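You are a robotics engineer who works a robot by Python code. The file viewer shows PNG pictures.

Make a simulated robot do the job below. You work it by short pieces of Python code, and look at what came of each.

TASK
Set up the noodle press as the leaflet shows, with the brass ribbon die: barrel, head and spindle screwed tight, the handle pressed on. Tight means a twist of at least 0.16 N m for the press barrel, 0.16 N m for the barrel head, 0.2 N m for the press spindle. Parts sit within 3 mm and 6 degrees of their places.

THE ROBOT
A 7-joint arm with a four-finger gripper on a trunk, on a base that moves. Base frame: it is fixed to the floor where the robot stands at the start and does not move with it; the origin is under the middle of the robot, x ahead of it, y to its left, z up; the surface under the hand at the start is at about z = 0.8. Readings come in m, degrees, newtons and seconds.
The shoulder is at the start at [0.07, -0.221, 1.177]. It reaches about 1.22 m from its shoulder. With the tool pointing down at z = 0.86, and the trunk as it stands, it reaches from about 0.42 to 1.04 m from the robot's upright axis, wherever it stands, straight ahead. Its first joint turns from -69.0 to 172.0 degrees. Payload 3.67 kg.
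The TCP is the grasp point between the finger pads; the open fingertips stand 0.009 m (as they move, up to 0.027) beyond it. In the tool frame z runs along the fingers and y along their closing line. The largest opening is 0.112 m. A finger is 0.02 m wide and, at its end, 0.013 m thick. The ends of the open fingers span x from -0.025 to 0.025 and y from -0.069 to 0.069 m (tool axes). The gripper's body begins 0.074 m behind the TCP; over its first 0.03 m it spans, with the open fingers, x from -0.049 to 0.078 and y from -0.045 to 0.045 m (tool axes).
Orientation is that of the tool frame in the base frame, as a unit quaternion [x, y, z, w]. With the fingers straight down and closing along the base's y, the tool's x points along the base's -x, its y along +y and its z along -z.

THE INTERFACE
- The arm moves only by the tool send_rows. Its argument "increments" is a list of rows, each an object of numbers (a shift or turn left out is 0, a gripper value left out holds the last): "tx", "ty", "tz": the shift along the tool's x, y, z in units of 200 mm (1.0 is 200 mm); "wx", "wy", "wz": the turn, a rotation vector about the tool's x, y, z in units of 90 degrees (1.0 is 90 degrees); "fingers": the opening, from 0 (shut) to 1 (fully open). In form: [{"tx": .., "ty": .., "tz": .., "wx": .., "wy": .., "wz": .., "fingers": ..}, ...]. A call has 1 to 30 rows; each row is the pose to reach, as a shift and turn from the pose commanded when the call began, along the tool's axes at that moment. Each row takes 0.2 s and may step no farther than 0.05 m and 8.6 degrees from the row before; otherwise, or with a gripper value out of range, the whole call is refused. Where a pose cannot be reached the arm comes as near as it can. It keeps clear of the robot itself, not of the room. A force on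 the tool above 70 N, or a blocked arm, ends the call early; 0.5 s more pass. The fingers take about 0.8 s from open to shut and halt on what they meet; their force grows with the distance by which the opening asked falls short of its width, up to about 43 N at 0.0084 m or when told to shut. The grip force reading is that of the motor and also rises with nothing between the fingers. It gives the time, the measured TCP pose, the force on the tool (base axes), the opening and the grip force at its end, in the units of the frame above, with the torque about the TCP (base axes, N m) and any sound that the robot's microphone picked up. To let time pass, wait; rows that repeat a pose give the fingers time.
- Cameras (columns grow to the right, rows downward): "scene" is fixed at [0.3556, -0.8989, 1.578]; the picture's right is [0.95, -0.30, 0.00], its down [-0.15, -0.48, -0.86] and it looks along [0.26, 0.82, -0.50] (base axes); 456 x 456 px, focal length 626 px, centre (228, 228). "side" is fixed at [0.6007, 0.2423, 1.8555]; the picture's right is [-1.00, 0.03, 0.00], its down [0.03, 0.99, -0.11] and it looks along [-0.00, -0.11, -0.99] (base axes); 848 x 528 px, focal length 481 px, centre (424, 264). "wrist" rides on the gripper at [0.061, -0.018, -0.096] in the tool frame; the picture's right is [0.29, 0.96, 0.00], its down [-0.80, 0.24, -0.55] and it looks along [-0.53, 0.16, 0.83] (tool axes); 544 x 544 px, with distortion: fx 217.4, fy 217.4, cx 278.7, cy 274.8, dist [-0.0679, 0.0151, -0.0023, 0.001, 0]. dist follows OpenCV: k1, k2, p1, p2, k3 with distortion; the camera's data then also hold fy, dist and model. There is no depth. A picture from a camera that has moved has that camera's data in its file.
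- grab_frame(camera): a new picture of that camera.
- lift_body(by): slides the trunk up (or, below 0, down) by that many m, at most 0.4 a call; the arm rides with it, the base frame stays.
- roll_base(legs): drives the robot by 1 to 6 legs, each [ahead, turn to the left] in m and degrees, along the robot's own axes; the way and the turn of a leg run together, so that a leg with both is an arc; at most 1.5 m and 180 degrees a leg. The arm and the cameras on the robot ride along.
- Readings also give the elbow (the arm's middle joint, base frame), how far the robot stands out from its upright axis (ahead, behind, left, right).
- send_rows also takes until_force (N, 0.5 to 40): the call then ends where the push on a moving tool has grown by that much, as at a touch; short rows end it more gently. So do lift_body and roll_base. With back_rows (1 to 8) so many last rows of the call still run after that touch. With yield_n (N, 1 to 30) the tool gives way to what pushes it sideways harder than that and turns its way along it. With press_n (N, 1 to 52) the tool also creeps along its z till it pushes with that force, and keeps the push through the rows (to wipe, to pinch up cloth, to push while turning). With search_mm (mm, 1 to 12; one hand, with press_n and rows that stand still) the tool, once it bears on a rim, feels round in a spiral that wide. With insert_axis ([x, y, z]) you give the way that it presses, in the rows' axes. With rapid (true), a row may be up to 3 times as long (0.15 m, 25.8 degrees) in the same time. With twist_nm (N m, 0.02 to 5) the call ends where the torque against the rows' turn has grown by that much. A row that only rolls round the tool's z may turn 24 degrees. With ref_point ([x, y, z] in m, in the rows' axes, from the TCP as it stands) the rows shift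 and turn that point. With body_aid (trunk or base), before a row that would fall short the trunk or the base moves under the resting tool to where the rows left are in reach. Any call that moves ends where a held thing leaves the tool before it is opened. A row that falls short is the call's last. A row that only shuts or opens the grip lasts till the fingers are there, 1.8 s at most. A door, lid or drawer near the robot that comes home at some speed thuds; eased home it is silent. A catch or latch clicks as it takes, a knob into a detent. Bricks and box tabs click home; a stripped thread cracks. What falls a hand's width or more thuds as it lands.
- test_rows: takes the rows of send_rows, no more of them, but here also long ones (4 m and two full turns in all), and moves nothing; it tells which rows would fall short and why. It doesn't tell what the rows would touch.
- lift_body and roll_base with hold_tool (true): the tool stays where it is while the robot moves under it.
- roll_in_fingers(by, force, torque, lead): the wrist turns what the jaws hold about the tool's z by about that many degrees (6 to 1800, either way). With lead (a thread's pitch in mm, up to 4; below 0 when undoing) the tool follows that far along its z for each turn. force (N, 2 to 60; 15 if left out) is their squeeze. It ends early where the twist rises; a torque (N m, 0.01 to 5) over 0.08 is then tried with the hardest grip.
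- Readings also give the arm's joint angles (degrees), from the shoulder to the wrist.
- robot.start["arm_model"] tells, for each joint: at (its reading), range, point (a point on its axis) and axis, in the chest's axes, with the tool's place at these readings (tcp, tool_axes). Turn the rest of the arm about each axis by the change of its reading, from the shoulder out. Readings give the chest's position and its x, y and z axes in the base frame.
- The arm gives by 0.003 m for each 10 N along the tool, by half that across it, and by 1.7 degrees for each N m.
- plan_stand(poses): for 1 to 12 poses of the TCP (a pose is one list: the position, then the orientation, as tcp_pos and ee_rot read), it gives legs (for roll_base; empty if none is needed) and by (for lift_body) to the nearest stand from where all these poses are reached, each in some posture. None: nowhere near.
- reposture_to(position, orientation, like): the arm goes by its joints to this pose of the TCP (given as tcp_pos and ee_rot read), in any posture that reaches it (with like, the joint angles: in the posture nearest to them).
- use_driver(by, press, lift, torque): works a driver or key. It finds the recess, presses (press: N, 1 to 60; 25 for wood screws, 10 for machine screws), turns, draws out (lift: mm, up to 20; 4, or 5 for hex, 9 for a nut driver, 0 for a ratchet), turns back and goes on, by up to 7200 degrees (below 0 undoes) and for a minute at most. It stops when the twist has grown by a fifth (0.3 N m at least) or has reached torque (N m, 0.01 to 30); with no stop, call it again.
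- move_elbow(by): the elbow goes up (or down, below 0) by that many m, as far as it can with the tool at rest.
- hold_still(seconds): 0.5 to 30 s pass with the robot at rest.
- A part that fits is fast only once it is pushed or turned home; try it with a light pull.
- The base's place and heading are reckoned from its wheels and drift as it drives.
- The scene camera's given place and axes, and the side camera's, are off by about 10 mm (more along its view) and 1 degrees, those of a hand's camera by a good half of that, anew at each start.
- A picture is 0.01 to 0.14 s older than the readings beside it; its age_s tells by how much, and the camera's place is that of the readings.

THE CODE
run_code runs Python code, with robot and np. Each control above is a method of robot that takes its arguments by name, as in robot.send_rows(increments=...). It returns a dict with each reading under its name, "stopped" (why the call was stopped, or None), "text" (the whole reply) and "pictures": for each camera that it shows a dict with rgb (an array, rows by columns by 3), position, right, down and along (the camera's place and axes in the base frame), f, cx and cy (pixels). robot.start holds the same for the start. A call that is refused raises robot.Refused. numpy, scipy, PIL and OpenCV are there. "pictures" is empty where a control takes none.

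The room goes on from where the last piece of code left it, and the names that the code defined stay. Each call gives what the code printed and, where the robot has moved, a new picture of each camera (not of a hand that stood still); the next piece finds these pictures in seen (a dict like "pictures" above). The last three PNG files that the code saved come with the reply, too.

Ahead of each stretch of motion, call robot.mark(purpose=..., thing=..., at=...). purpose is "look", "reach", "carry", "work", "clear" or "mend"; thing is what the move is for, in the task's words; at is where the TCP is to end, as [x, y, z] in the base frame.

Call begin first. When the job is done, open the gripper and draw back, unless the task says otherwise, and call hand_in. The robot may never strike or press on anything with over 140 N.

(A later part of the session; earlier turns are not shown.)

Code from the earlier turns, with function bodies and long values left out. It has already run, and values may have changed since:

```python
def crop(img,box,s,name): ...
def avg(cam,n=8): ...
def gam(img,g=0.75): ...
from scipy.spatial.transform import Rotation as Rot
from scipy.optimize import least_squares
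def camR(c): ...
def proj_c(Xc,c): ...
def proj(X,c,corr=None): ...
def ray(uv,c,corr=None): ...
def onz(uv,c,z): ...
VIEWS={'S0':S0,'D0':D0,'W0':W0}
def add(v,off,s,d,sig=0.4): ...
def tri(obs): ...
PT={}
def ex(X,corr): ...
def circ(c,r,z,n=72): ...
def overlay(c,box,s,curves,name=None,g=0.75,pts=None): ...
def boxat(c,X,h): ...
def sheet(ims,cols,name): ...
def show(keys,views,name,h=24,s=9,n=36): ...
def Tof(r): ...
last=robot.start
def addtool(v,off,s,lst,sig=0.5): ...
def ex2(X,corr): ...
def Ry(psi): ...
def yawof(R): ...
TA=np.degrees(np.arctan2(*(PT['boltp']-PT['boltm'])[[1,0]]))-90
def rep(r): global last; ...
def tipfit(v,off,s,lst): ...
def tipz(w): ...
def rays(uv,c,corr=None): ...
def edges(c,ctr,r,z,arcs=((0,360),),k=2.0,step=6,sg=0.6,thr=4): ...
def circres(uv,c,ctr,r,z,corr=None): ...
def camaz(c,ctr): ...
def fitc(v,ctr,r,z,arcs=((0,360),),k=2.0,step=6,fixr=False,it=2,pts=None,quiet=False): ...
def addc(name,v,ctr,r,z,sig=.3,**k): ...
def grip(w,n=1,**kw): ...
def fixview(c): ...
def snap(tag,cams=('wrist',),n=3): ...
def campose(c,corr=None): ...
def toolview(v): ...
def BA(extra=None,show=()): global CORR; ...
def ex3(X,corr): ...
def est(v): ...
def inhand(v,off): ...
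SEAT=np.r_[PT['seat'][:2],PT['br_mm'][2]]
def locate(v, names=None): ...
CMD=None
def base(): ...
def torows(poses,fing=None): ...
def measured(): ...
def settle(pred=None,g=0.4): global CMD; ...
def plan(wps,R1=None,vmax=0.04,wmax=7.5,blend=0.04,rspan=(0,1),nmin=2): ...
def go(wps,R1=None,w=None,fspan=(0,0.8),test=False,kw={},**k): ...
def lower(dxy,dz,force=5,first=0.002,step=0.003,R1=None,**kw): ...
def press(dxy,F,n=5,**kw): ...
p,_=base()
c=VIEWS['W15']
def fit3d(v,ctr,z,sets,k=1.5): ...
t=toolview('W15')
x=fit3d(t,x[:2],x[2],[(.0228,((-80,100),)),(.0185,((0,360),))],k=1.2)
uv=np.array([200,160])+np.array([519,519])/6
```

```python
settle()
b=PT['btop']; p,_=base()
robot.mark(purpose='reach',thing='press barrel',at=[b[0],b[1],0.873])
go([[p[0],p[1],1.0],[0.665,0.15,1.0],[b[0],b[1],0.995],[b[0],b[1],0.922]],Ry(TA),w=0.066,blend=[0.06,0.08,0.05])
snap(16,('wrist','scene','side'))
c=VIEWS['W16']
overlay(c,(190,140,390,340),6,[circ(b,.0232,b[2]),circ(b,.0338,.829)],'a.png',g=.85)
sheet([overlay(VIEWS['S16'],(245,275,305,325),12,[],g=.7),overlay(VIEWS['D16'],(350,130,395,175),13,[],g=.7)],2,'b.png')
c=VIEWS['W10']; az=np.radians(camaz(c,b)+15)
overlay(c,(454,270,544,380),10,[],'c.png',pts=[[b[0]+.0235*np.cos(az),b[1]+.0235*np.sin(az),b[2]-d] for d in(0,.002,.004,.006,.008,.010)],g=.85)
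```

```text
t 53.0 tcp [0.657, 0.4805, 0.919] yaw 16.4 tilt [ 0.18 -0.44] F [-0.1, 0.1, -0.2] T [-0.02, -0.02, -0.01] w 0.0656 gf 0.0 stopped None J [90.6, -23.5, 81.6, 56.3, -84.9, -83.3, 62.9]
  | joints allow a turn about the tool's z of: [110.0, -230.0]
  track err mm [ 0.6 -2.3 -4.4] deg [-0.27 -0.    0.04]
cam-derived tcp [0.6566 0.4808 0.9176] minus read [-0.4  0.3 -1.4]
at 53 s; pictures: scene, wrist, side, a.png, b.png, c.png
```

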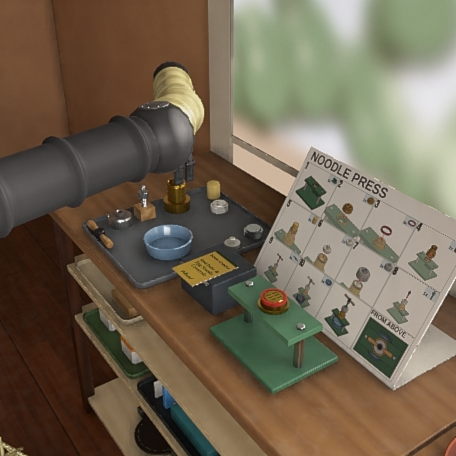

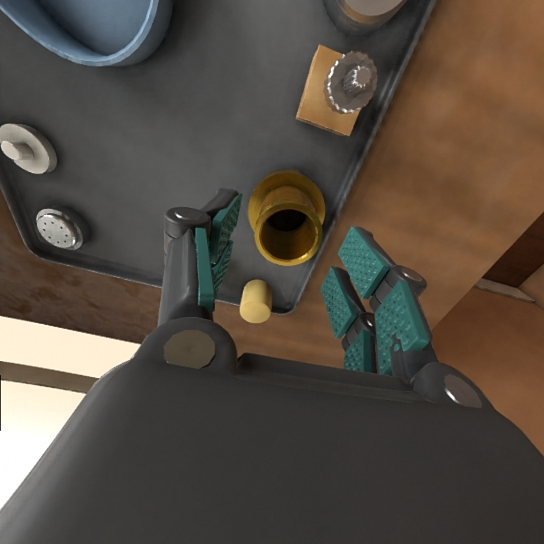

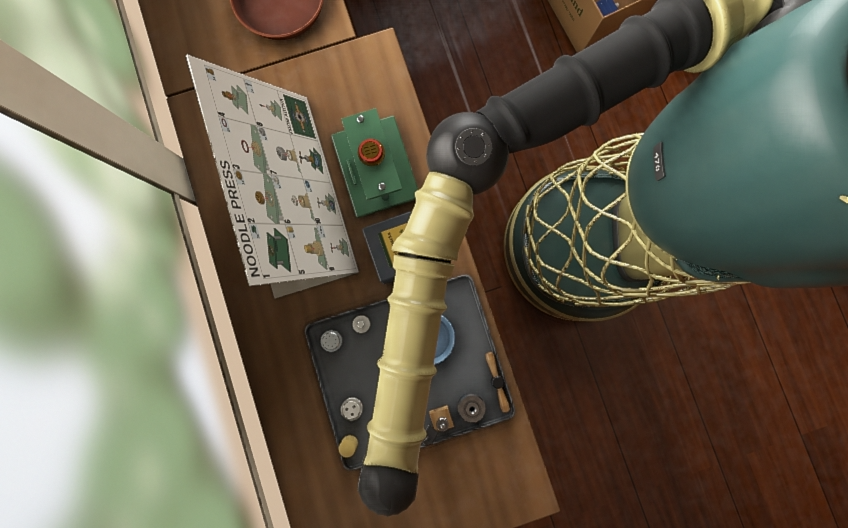

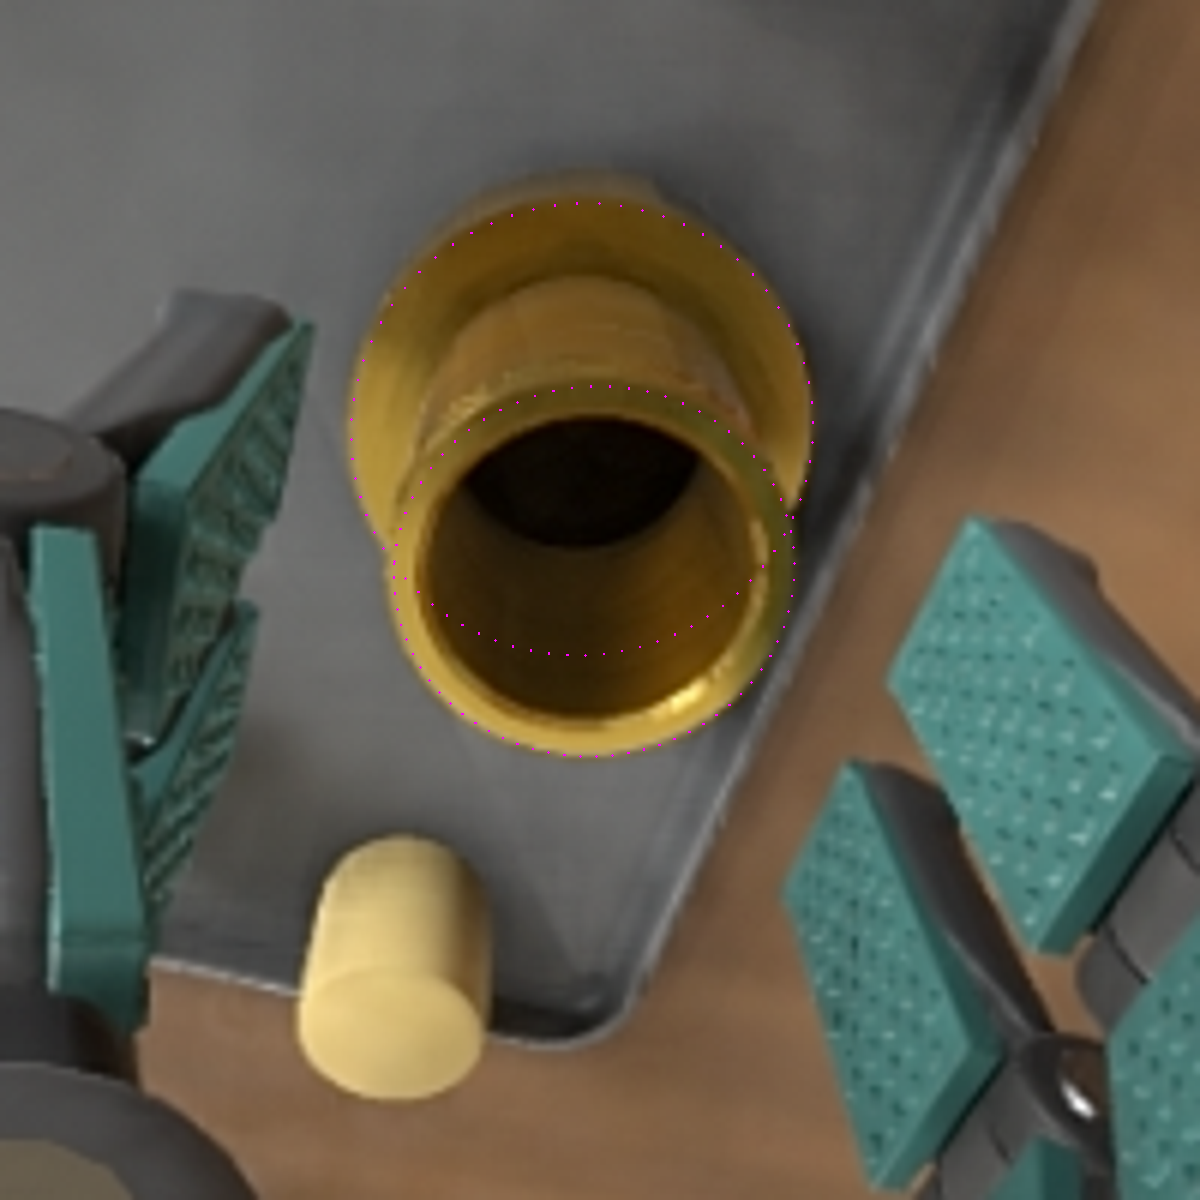

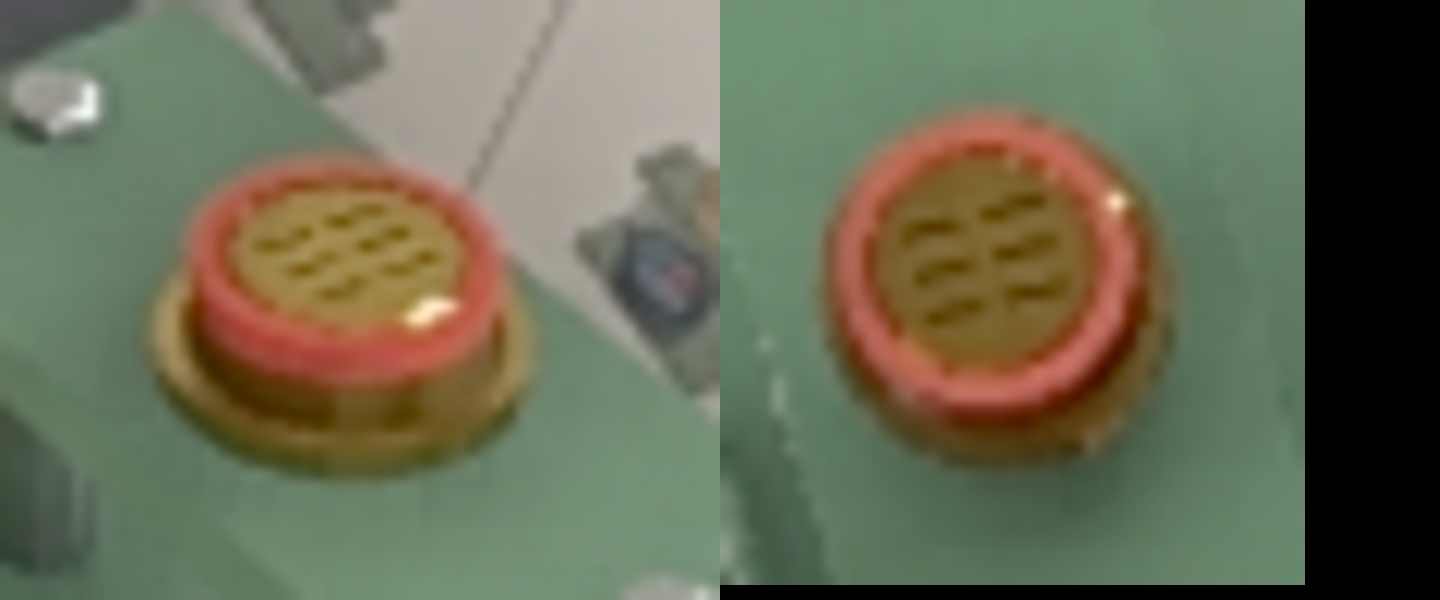

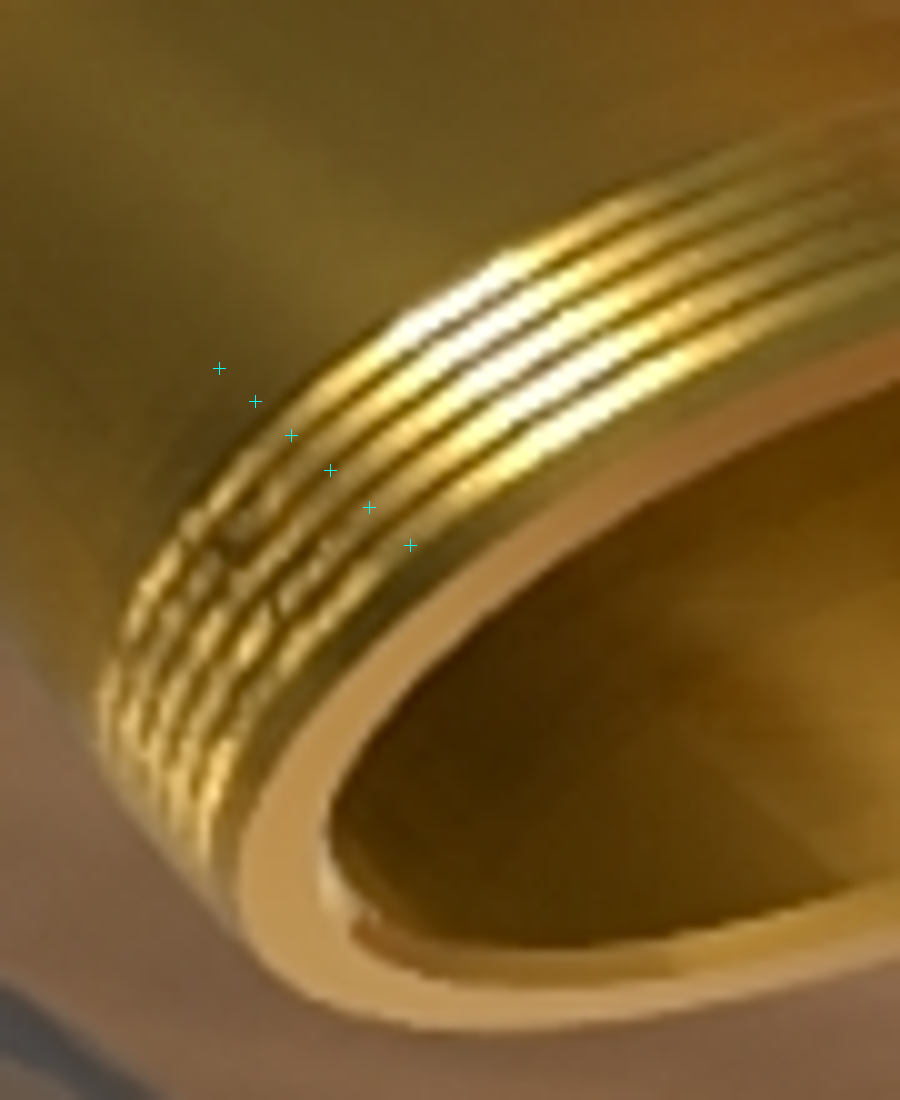

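```python
print(last['elbow'],last['trunk travel left (down, up)'],last['chest position'])
settle()
c=VIEWS['W16']; az=camaz(c,b)
fitc('W16',b,.0232,b[2],arcs=((az+80,az+280),)); fitc('W16',b,.0338,.829,arcs=((az-110,az-50),(az+50,az+110)));fitc('W16',b,.0195,b[2],arcs=((az-60,az+60),))
fitc('W16',PT['dough'],.0172,PT['dough'][2],arcs=((-70,110),),k=3)
overlay(c,(285,0,415,145),9,[],'a.png',pts=[PT['spin']],g=.8)
overlay(c,(0,110,110,270),7,[],'b.png',pts=[PT['knob'],PT['gdie']],g=.8)
```

```text
[0.531, 0.0202, 1.1929] [-0.625, 0.215] [0.0004, -0.0, 1.1961]
W16 ctr [0.6557 0.4825] r 0.0235 z 0.8768 n 30 med 0.08
W16 ctr [0.6555 0.4825] r 0.0339 z 0.8290 n 20 med 0.08
W16 ctr [0.6554 0.4823] r 0.0190 z 0.8768 n 19 med 0.07
W16 ctr [0.7608 0.5113] r 0.0167 z 0.8440 n 30 med 0.01
at 53 s; pictures: a.png, b.png
```

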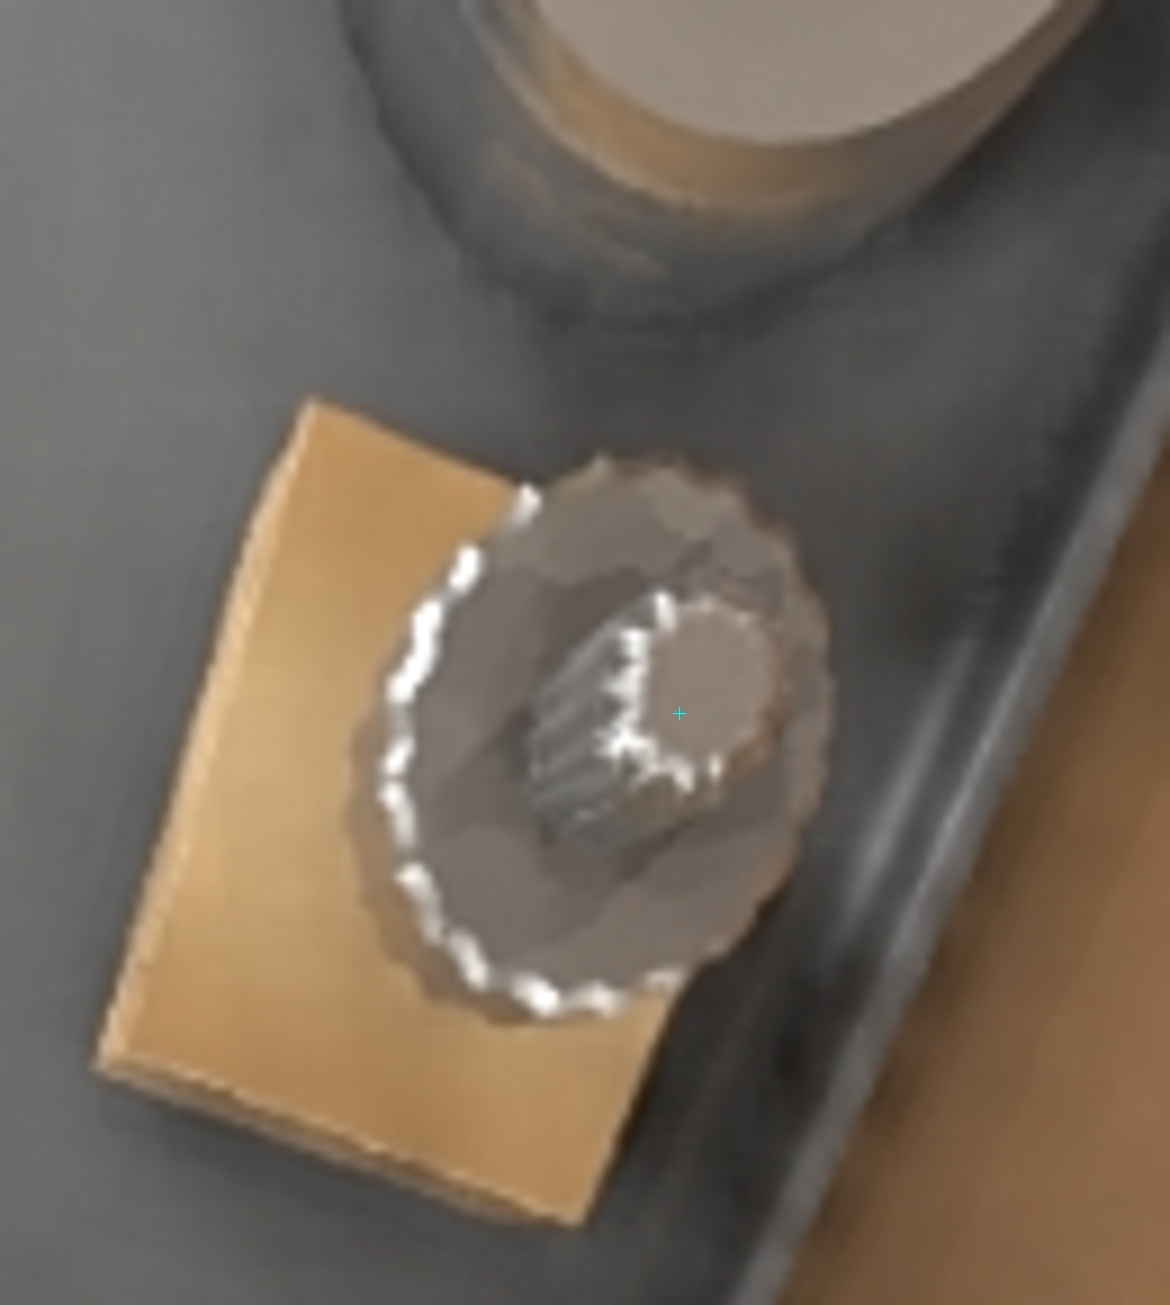

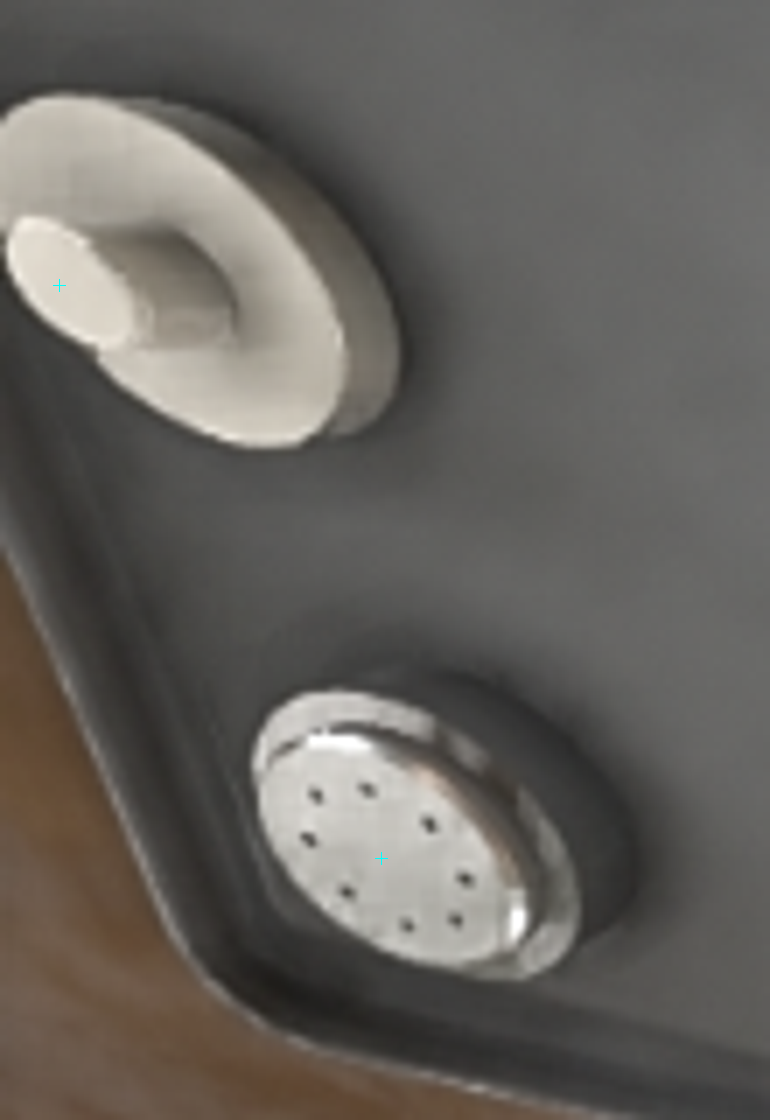

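```python
add('W16',(285,0),9,dict(spin=(707,682)),0.5); add('W16',(0,110),7,dict(knob=(69,281),gdie=(386,857)),0.4)
addc('btop','W16',b,.0235,b[2],arcs=((az+80,az+280),)); addc('dough','W16',PT['dough'],.0167,PT['dough'][2],arcs=((-70,110),),k=3)
tgt=[0.6556,0.4825,0.873]
go([[tgt[0],tgt[1],0.905],tgt],Ry(TA),vmax=0.012,blend=0.008)
snap(17)
t=toolview('W17'); zt=.8768-VIEWS['W17']['tcp'][2]
for dz in(-.001,0,.001):
    fitc(t,(0,0),.0235,zt+dz,arcs=((-70,90),),k=3); fitc(t,(0,0),.019,zt+dz,arcs=((130,260),),k=3); fitc(t,(0,0),.0339,zt-.0478+dz,arcs=((130,260),),k=3)
overlay(VIEWS[t],(190,160,390,360),5,[circ((0,0),.0235,zt),circ((0,0),.0339,zt-.0478)],'a.png',g=.85)
```

```text
W16 ctr [0.6557 0.4825] r 0.0235 z 0.8768 n 30 med 0.08
W16 ctr [0.7607 0.5113] r 0.0167 z 0.8440 n 30 med 0.03
t 54.9 tcp [0.6567, 0.4825, 0.8734] yaw 16.4 tilt [0.29 0.39] F [0.8, 0.4, -0.3] T [0.02, 0.02, 0.0] w 0.0656 gf 0.1 stopped None J [82.4, -23.5, 87.0, 55.1, -95.9, -85.7, 62.5]
  | joints allow a turn about the tool's z of: [110.0, -230.0]
  track err mm [1.2 0.7 0.5] deg [ 0.22 -0.23  0.11]
cam-derived tcp [0.6568 0.4832 0.8735] minus read [0.1 0.7 0.1]
TW17 ctr [ 0.0018 -0.0001] r 0.0243 z 0.0023 n 27 med 0.07
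TW17 ctr [ 0.0012 -0.0002] r 0.0197 z 0.0023 n 18 med 0.06
TW17 ctr [ 0.0008 -0.0004] r 0.0348 z -0.0455 n 22 med 0.12
TW17 ctr [ 0.0011 -0.0003] r 0.0241 z 0.0033 n 27 med 0.08
TW17 ctr [ 0.0006 -0.0005] r 0.0195 z 0.0033 n 17 med 0.07
TW17 ctr [ 0.0004 -0.0006] r 0.0345 z -0.0445 n 22 med 0.10
TW17 ctr [ 0.0005 -0.0005] r 0.0239 z 0.0043 n 27 med 0.08
TW17 ctr [ 0.0012 -0.    ] r 0.0206 z 0.0043 n 16 med 0.18
TW17 ctr [ 0.     -0.0007] r 0.0343 z -0.0435 n 22 med 0.10
at 55 s; pictures: scene, wrist, side, a.png
```

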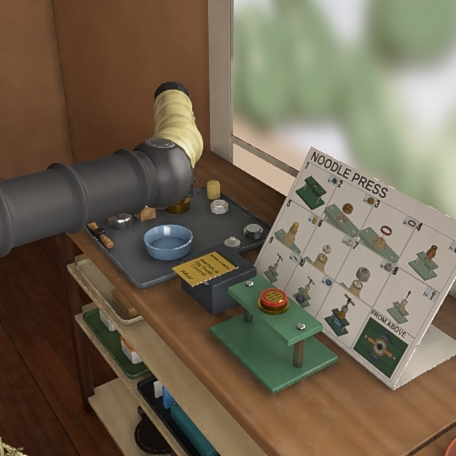

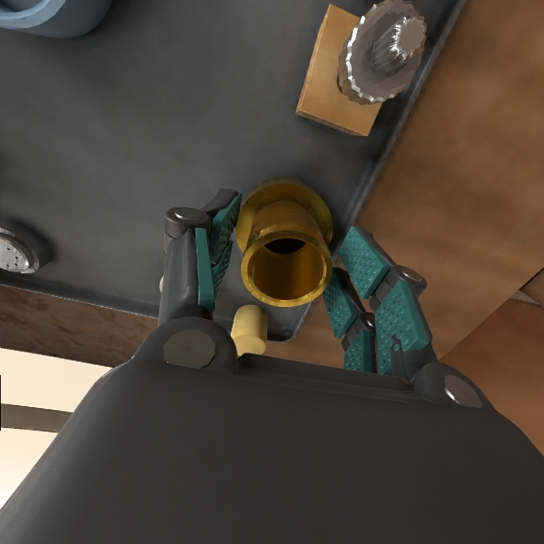

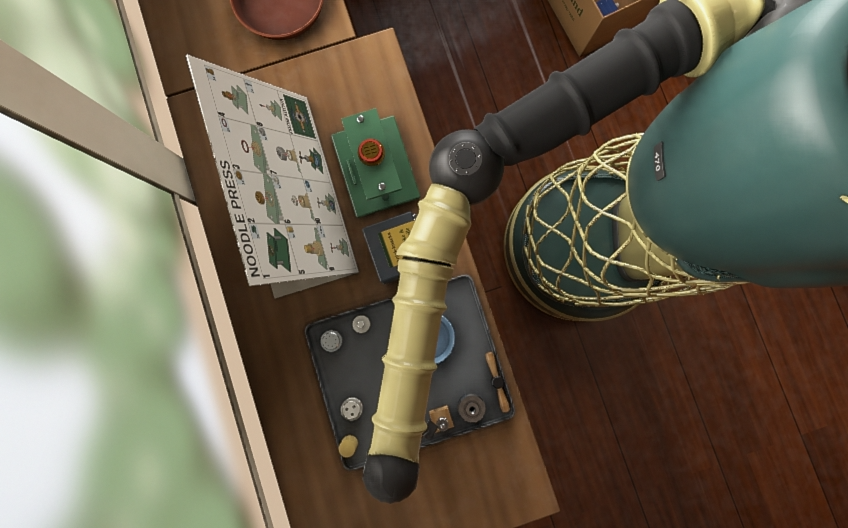

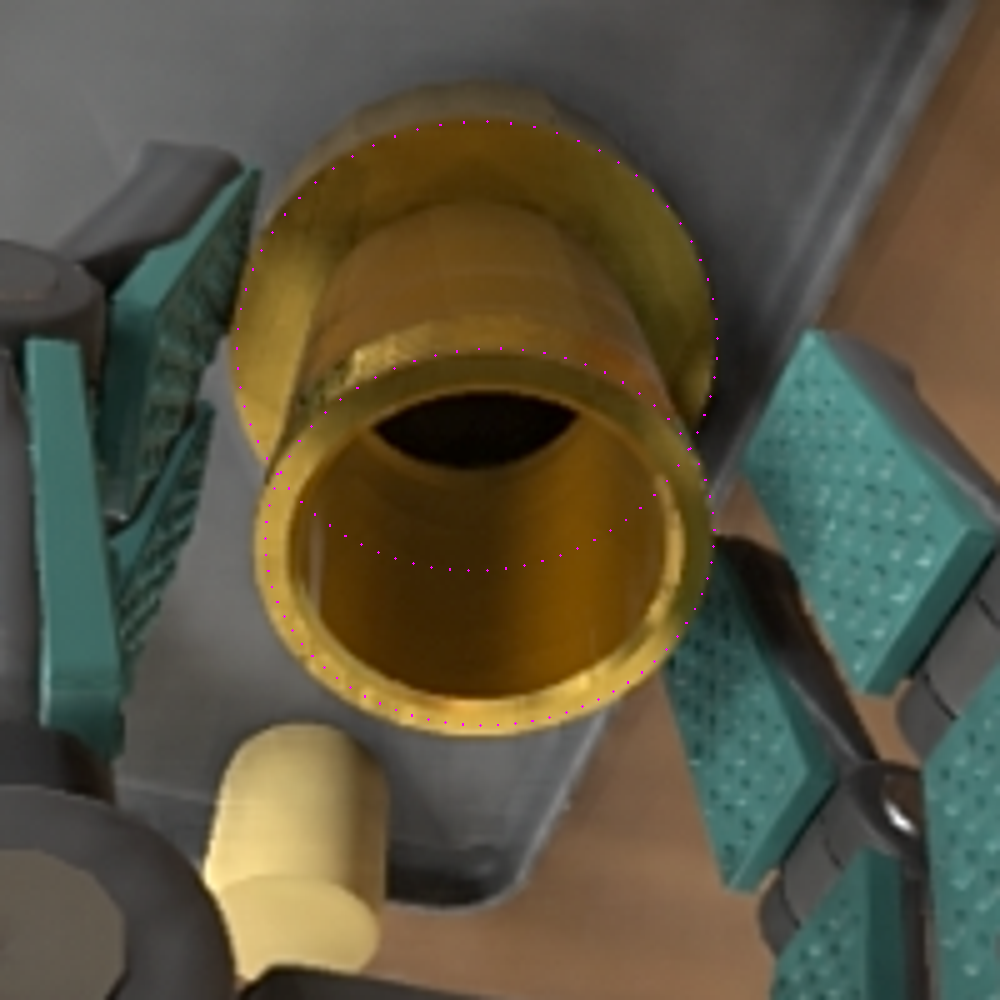

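```python
print(last['elbow'])
grip(0.036)
assert 0.042<last['grip_width']<0.05
p,_=base()
robot.mark(purpose='carry',thing='press barrel',at=[SEAT[0],SEAT[1],0.971])
go([[p[0],p[1],1.02],[0.665,0.15,1.05],[SEAT[0],SEAT[1],1.06],[SEAT[0],SEAT[1],1.0]],Ry(TA),blend=[0.07,0.08,0.04])
print(last['elbow'])
snap(18,('wrist','scene'))
c=VIEWS['W18']
overlay(c,(120,90,440,330),5,[circ(SEAT,.027,.895)],'a.png',pts=[PT[k] for k in('br_mm','br_mp','br_pm','boltm','ba_mp','ba_mm')],g=.85)
crop(gam(VIEWS['S18']['rgb']),(235,225,315,325),10,'c.png')
```

```text
[0.5285, 0.0162, 1.1333]
t 55.4 tcp [0.6562, 0.483, 0.8732] yaw 16.4 tilt [0.18 0.37] F [-1.0, -0.6, 0.7] T [0.08, 0.03, 0.0] w 0.0446 gf 35.6 stopped None J [82.4, -23.4, 87.0, 55.2, -95.8, -85.7, 62.5]
  | mean force: [-0.57, -0.6, 0.89] | joints allow a turn about the tool's z of: [110.0, -230.0]
t 61.0 tcp [0.6988, -0.0896, 0.9972] yaw 16.6 tilt [0.1  0.13] F [-0.6, 0.0, -4.8] T [0.01, -0.02, -0.01] w 0.0446 gf 36.0 stopped None J [87.9, 39.5, 96.3, 108.9, -89.9, -95.1, 52.8]
  | joints allow a turn about the tool's z of: [120.0, -220.0]
  track err mm [-1.2 -0.4 -2. ] deg [ 0.12 -0.02 -0.01]
[0.4928, -0.5241, 1.1773]
cam-derived tcp [ 0.698  -0.0902  0.998 ] minus read [-0.8 -0.6  0.8]
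at 61 s; pictures: scene, wrist, side, a.png, c.png
```

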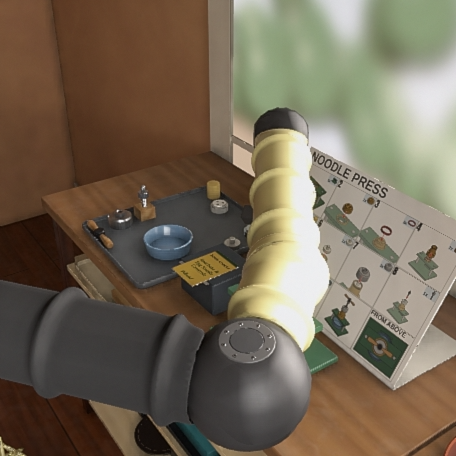

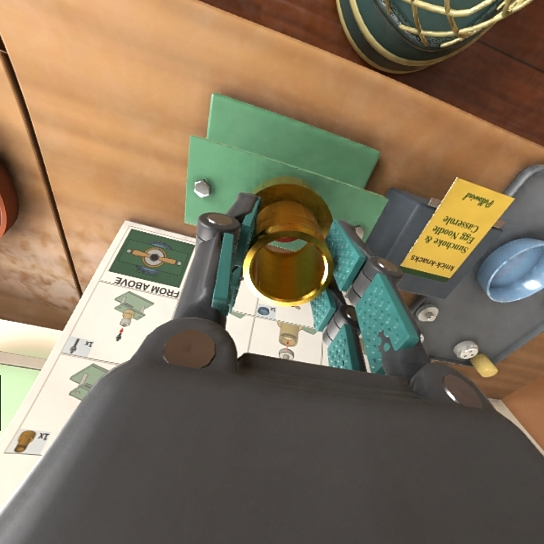

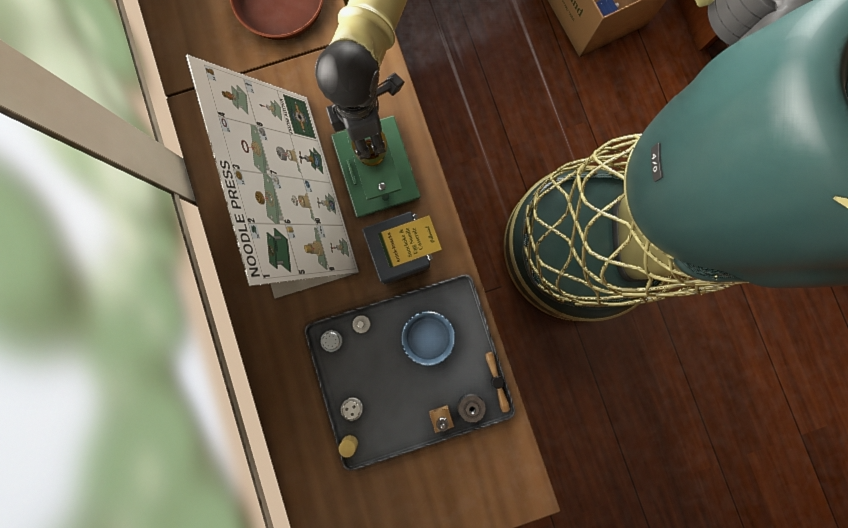

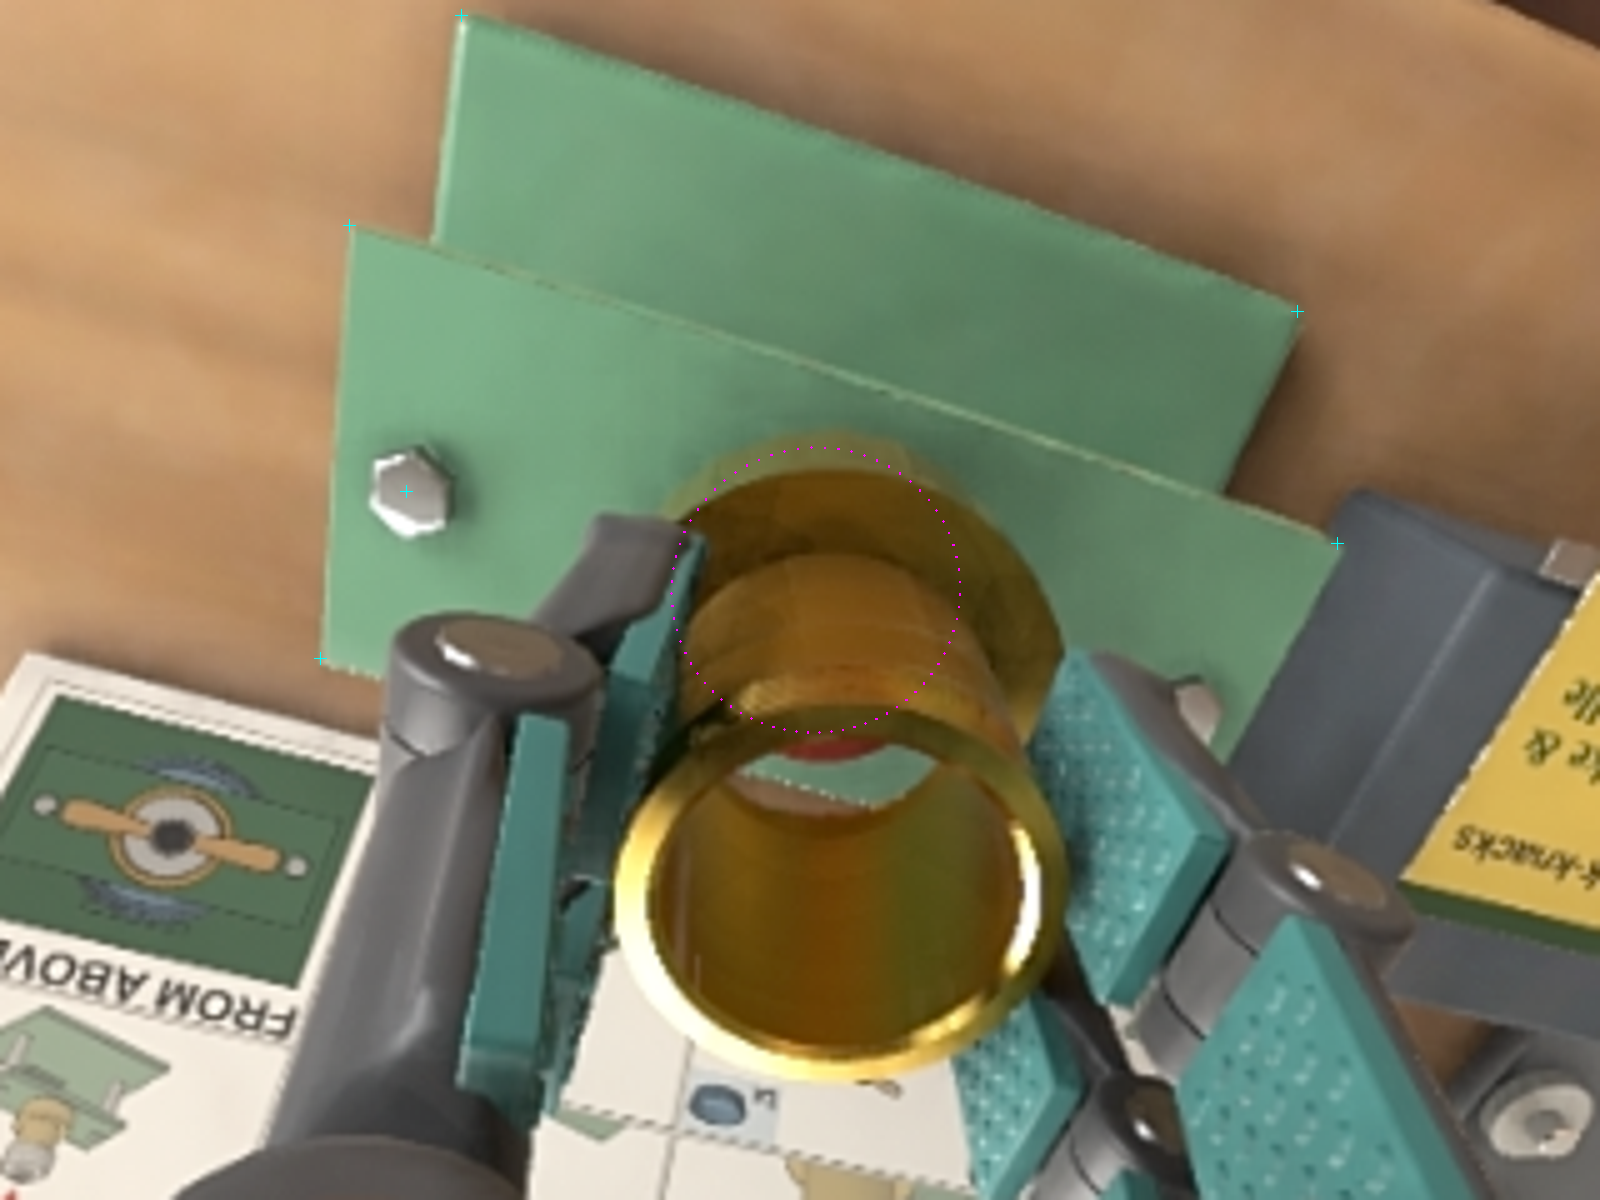

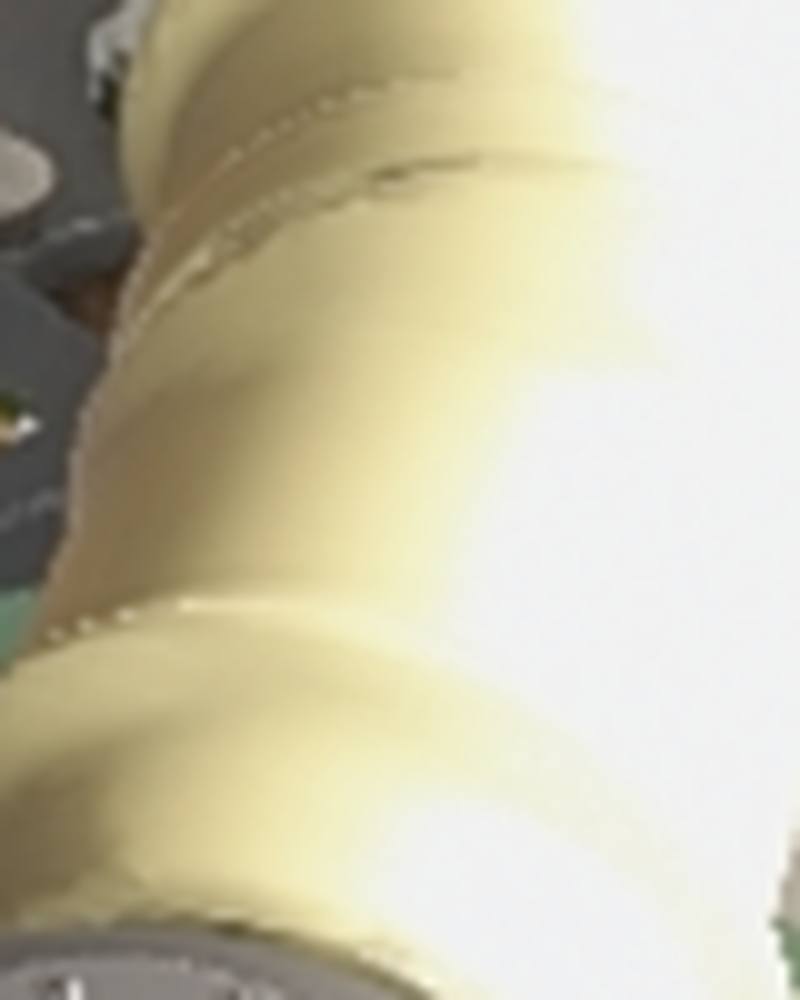

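```python
robot.mark(purpose='carry',thing='press barrel',at=[SEAT[0],SEAT[1],0.971])
rep(robot.move_elbow(by=0.33)); print(last['elbow'])
settle(CMD,0.5)
snap(18,('wrist','scene'))
c=VIEWS['W18']
overlay(c,(120,90,440,330),5,[circ(SEAT,.027,.895)],'a.png',pts=[PT[k] for k in('br_mm','br_mp','br_pm','boltm','ba_mp','ba_mm')],g=.85)
crop(gam(VIEWS['S18']['rgb']),(235,225,315,325),10,'c.png')
t=toolview('W18')
for zt in(.0045,.0055,.0065):
    fitc(t,(0,0),.0235,zt,arcs=((-70,90),),k=3); fitc(t,(0,0),.0339,zt-.0478,arcs=((130,250),),k=3)
```

```text
t 63.9 tcp [0.6989, -0.0901, 0.9969] yaw 16.6 tilt [0.08 0.24] F [-1.1, -0.4, -4.4] T [-0.01, 0.0, -0.02] w 0.0446 gf 35.7 stopped None J [132.7, 21.9, 36.9, 108.9, -54.8, -51.8, 38.9]
[0.4526, -0.3941, 1.4992]
  track err mm [-0.2 -0.8 -2.3] deg [0.07 0.01 0.03]
cam-derived tcp [ 0.6986 -0.0908  0.9969] minus read [-0.3 -0.7 -0. ]
TW18 ctr [-0.0001 -0.0001] r 0.0237 z 0.0045 n 26 med 0.15
TW18 ctr [-0.0006 -0.0003] r 0.0338 z -0.0433 n 19 med 0.08
TW18 ctr [-0.0007 -0.0003] r 0.0234 z 0.0055 n 26 med 0.18
TW18 ctr [-0.001  -0.0004] r 0.0336 z -0.0423 n 19 med 0.08
TW18 ctr [-0.0014 -0.0006] r 0.0232 z 0.0065 n 26 med 0.20
TW18 ctr [-0.0014 -0.0006] r 0.0333 z -0.0413 n 19 med 0.07
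at 64 s; pictures: scene, wrist, side, a.png, c.png
```

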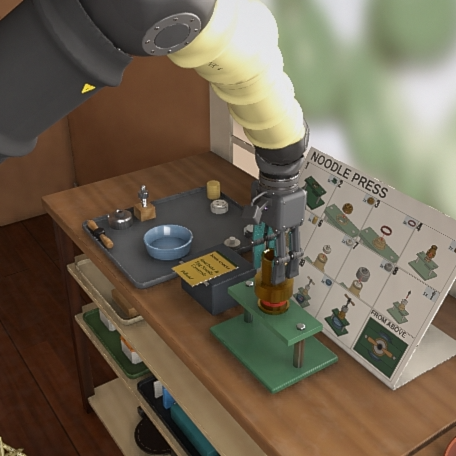

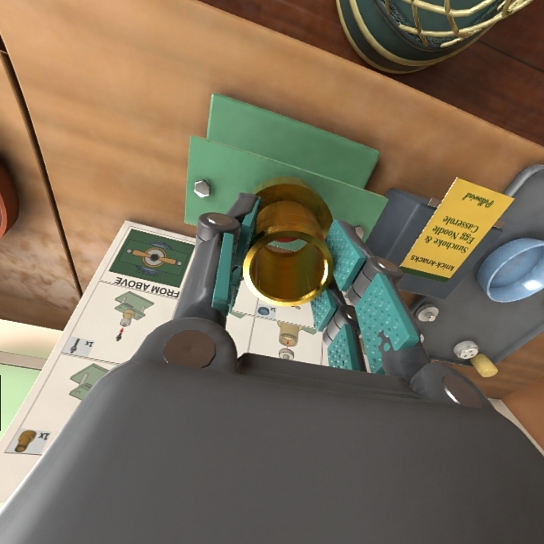

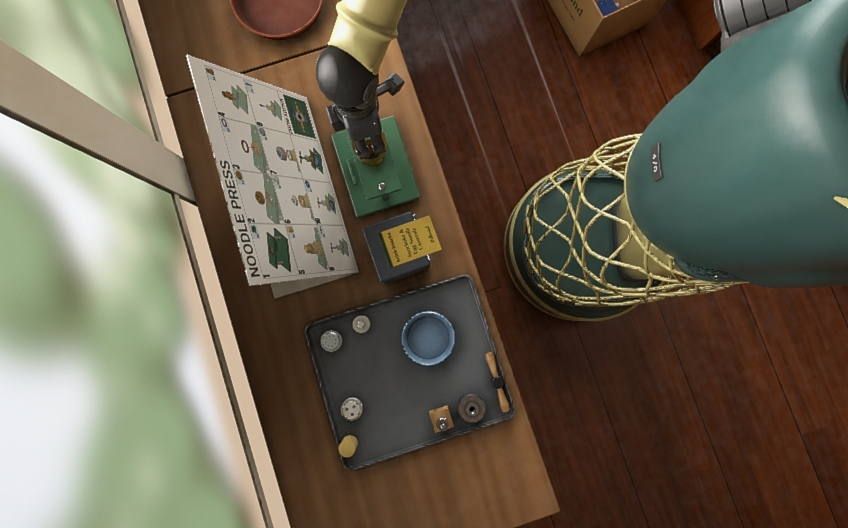

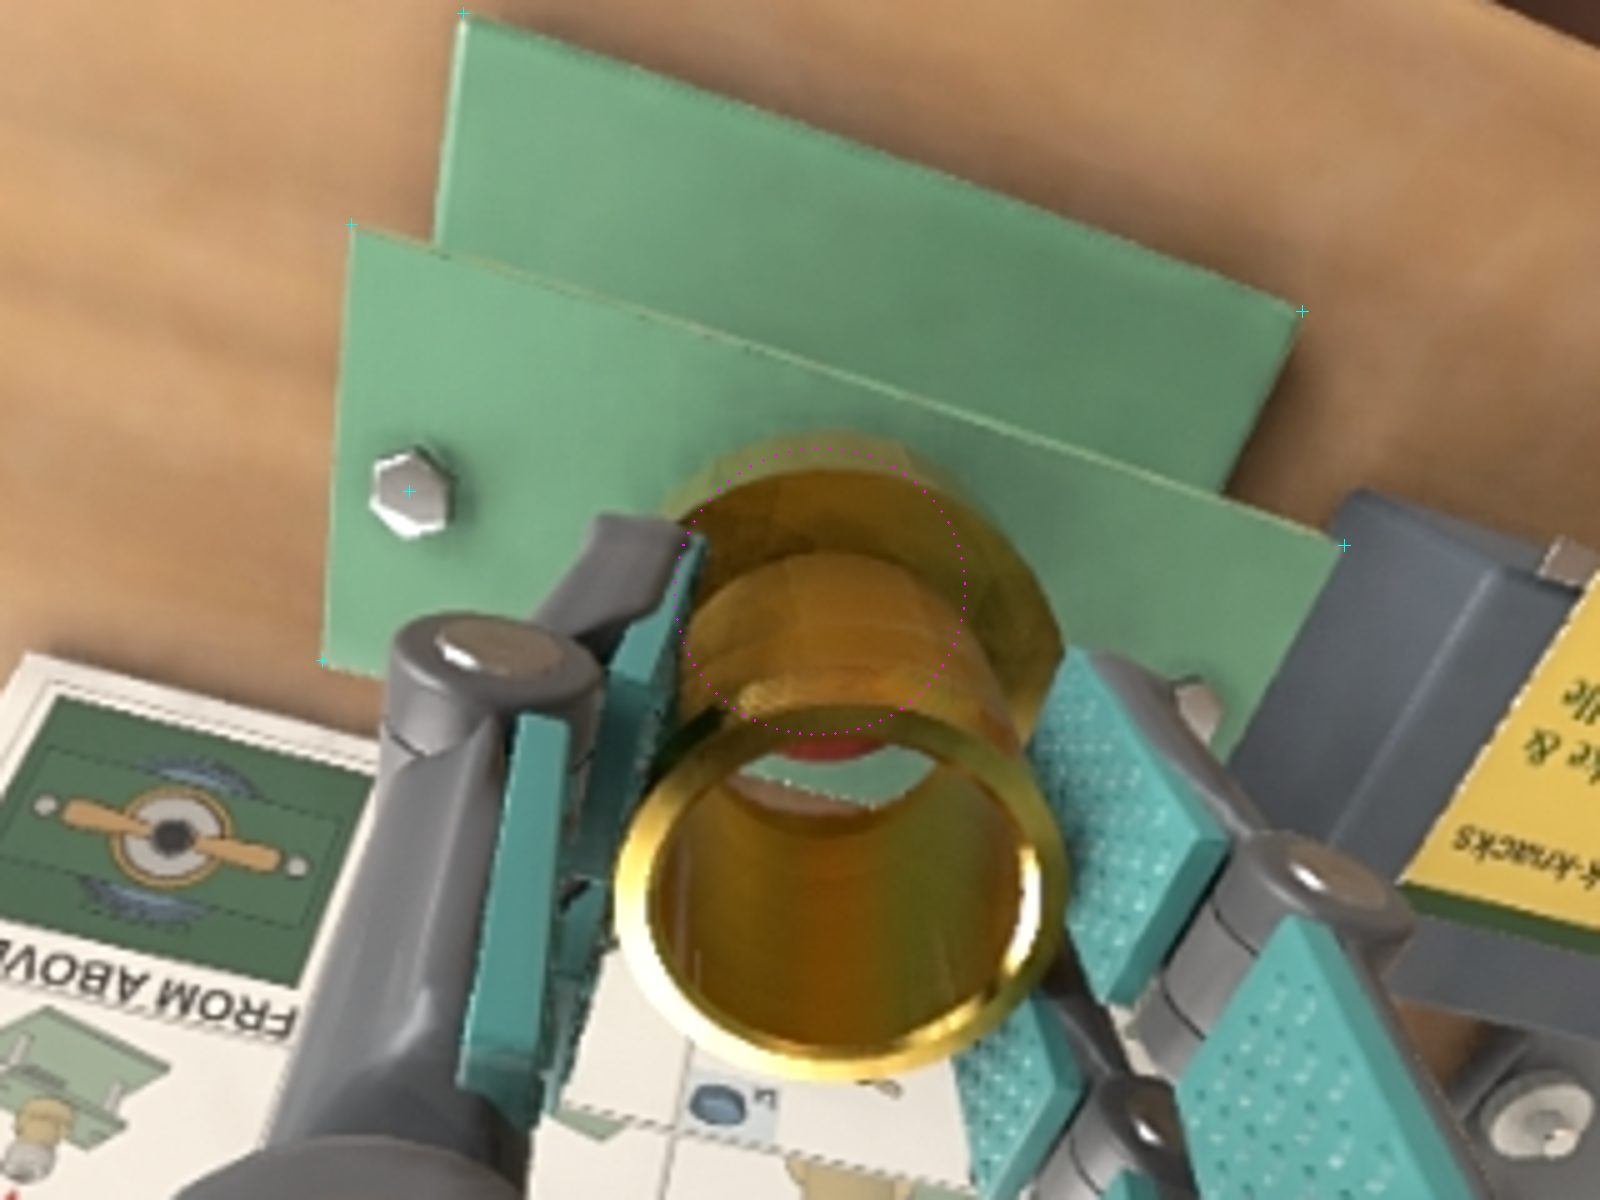

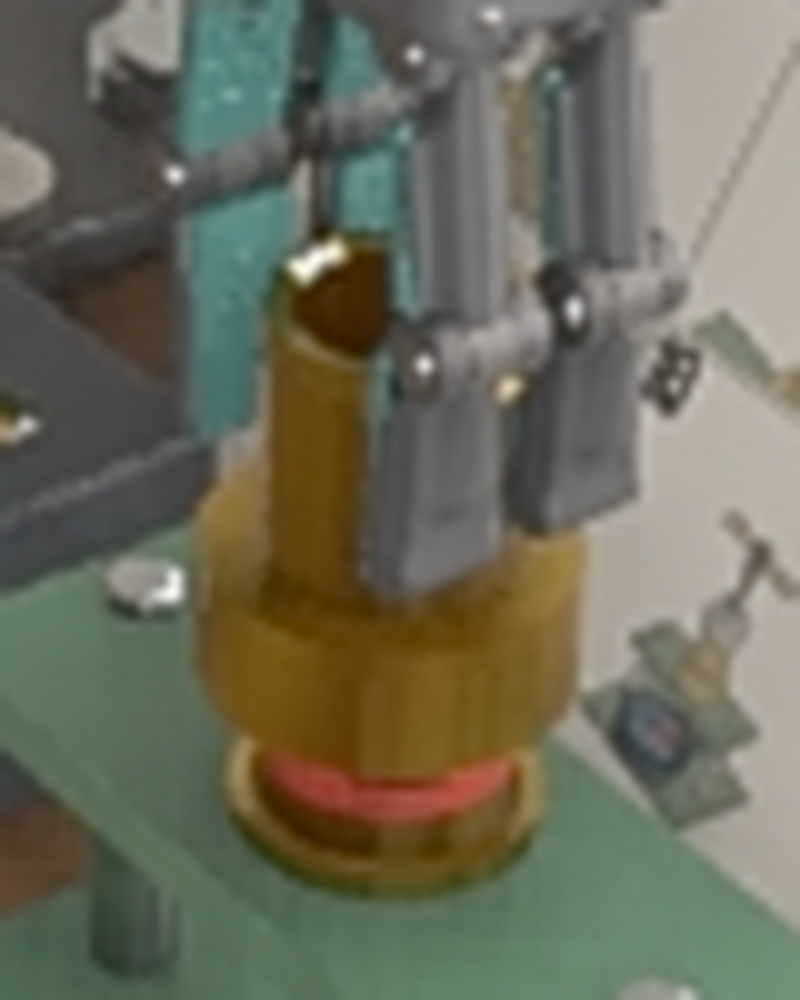

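```python
add('W18',(120,90),5,dict(br_mm=(351,226),br_mp=(1342,545),br_pm=(322,661),ba_mp=(1301,312),ba_mm=(461,14),boltm=(409,494)),0.4)
locate('W18'); c=VIEWS['W18']
d=SEAT-est('W18')-inhand('W18',(-.0005,-.0003))-c['R'][:,2]*[.07,.07,0]; print(d)
lower(d[:2]*0.7,0.036,force=7,first=0.004,step=0.004)
snap(19,('wrist','scene'))
overlay(VIEWS['W19'],(120,90,440,330),5,[circ(SEAT,.0338,.895)],'a.png',pts=[PT[k] for k in('br_mm','br_mp','br_pm','boltm','ba_mp','ba_mm')],g=.85)
overlay(VIEWS['S19'],(235,235,315,335),10,[circ(SEAT,.0338,SEAT[2])],'c.png')
```

```text
W18 nuis [-0.3 -0.1  0.1] [ 0.05  0.   -0.04] est [ 0.6983 -0.0908  0.997 ] res 0.6
[ 0.00127995  0.00130893 -0.10291863]
t 66.2 tcp [0.698, -0.0902, 0.9704] yaw 16.6 tilt [0.08 0.24] F [2.6, -1.2, -6.0] T [0.13, -0.07, -0.06] w 0.0445 gf 34.9 stopped stopped in row 9: the force on the tool changed by as much as was asked; the commanded pose now lies on the row's line, as far along as the tool got J [131.1, 20.8, 35.6, 108.9, -55.9, -49.2, 39.6]
  | joints allow a turn about the tool's z of: [190.0, -220.0] | stopped in row 9: the force on the tool changed by as much as was asked; the commanded pose now lies on the row's line, as far along as the tool got
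cam-derived tcp [ 0.6979 -0.0895  0.9702] minus read [-0.1  0.7 -0.2]
at 66 s; pictures: scene, wrist, side, a.png, c.png
```

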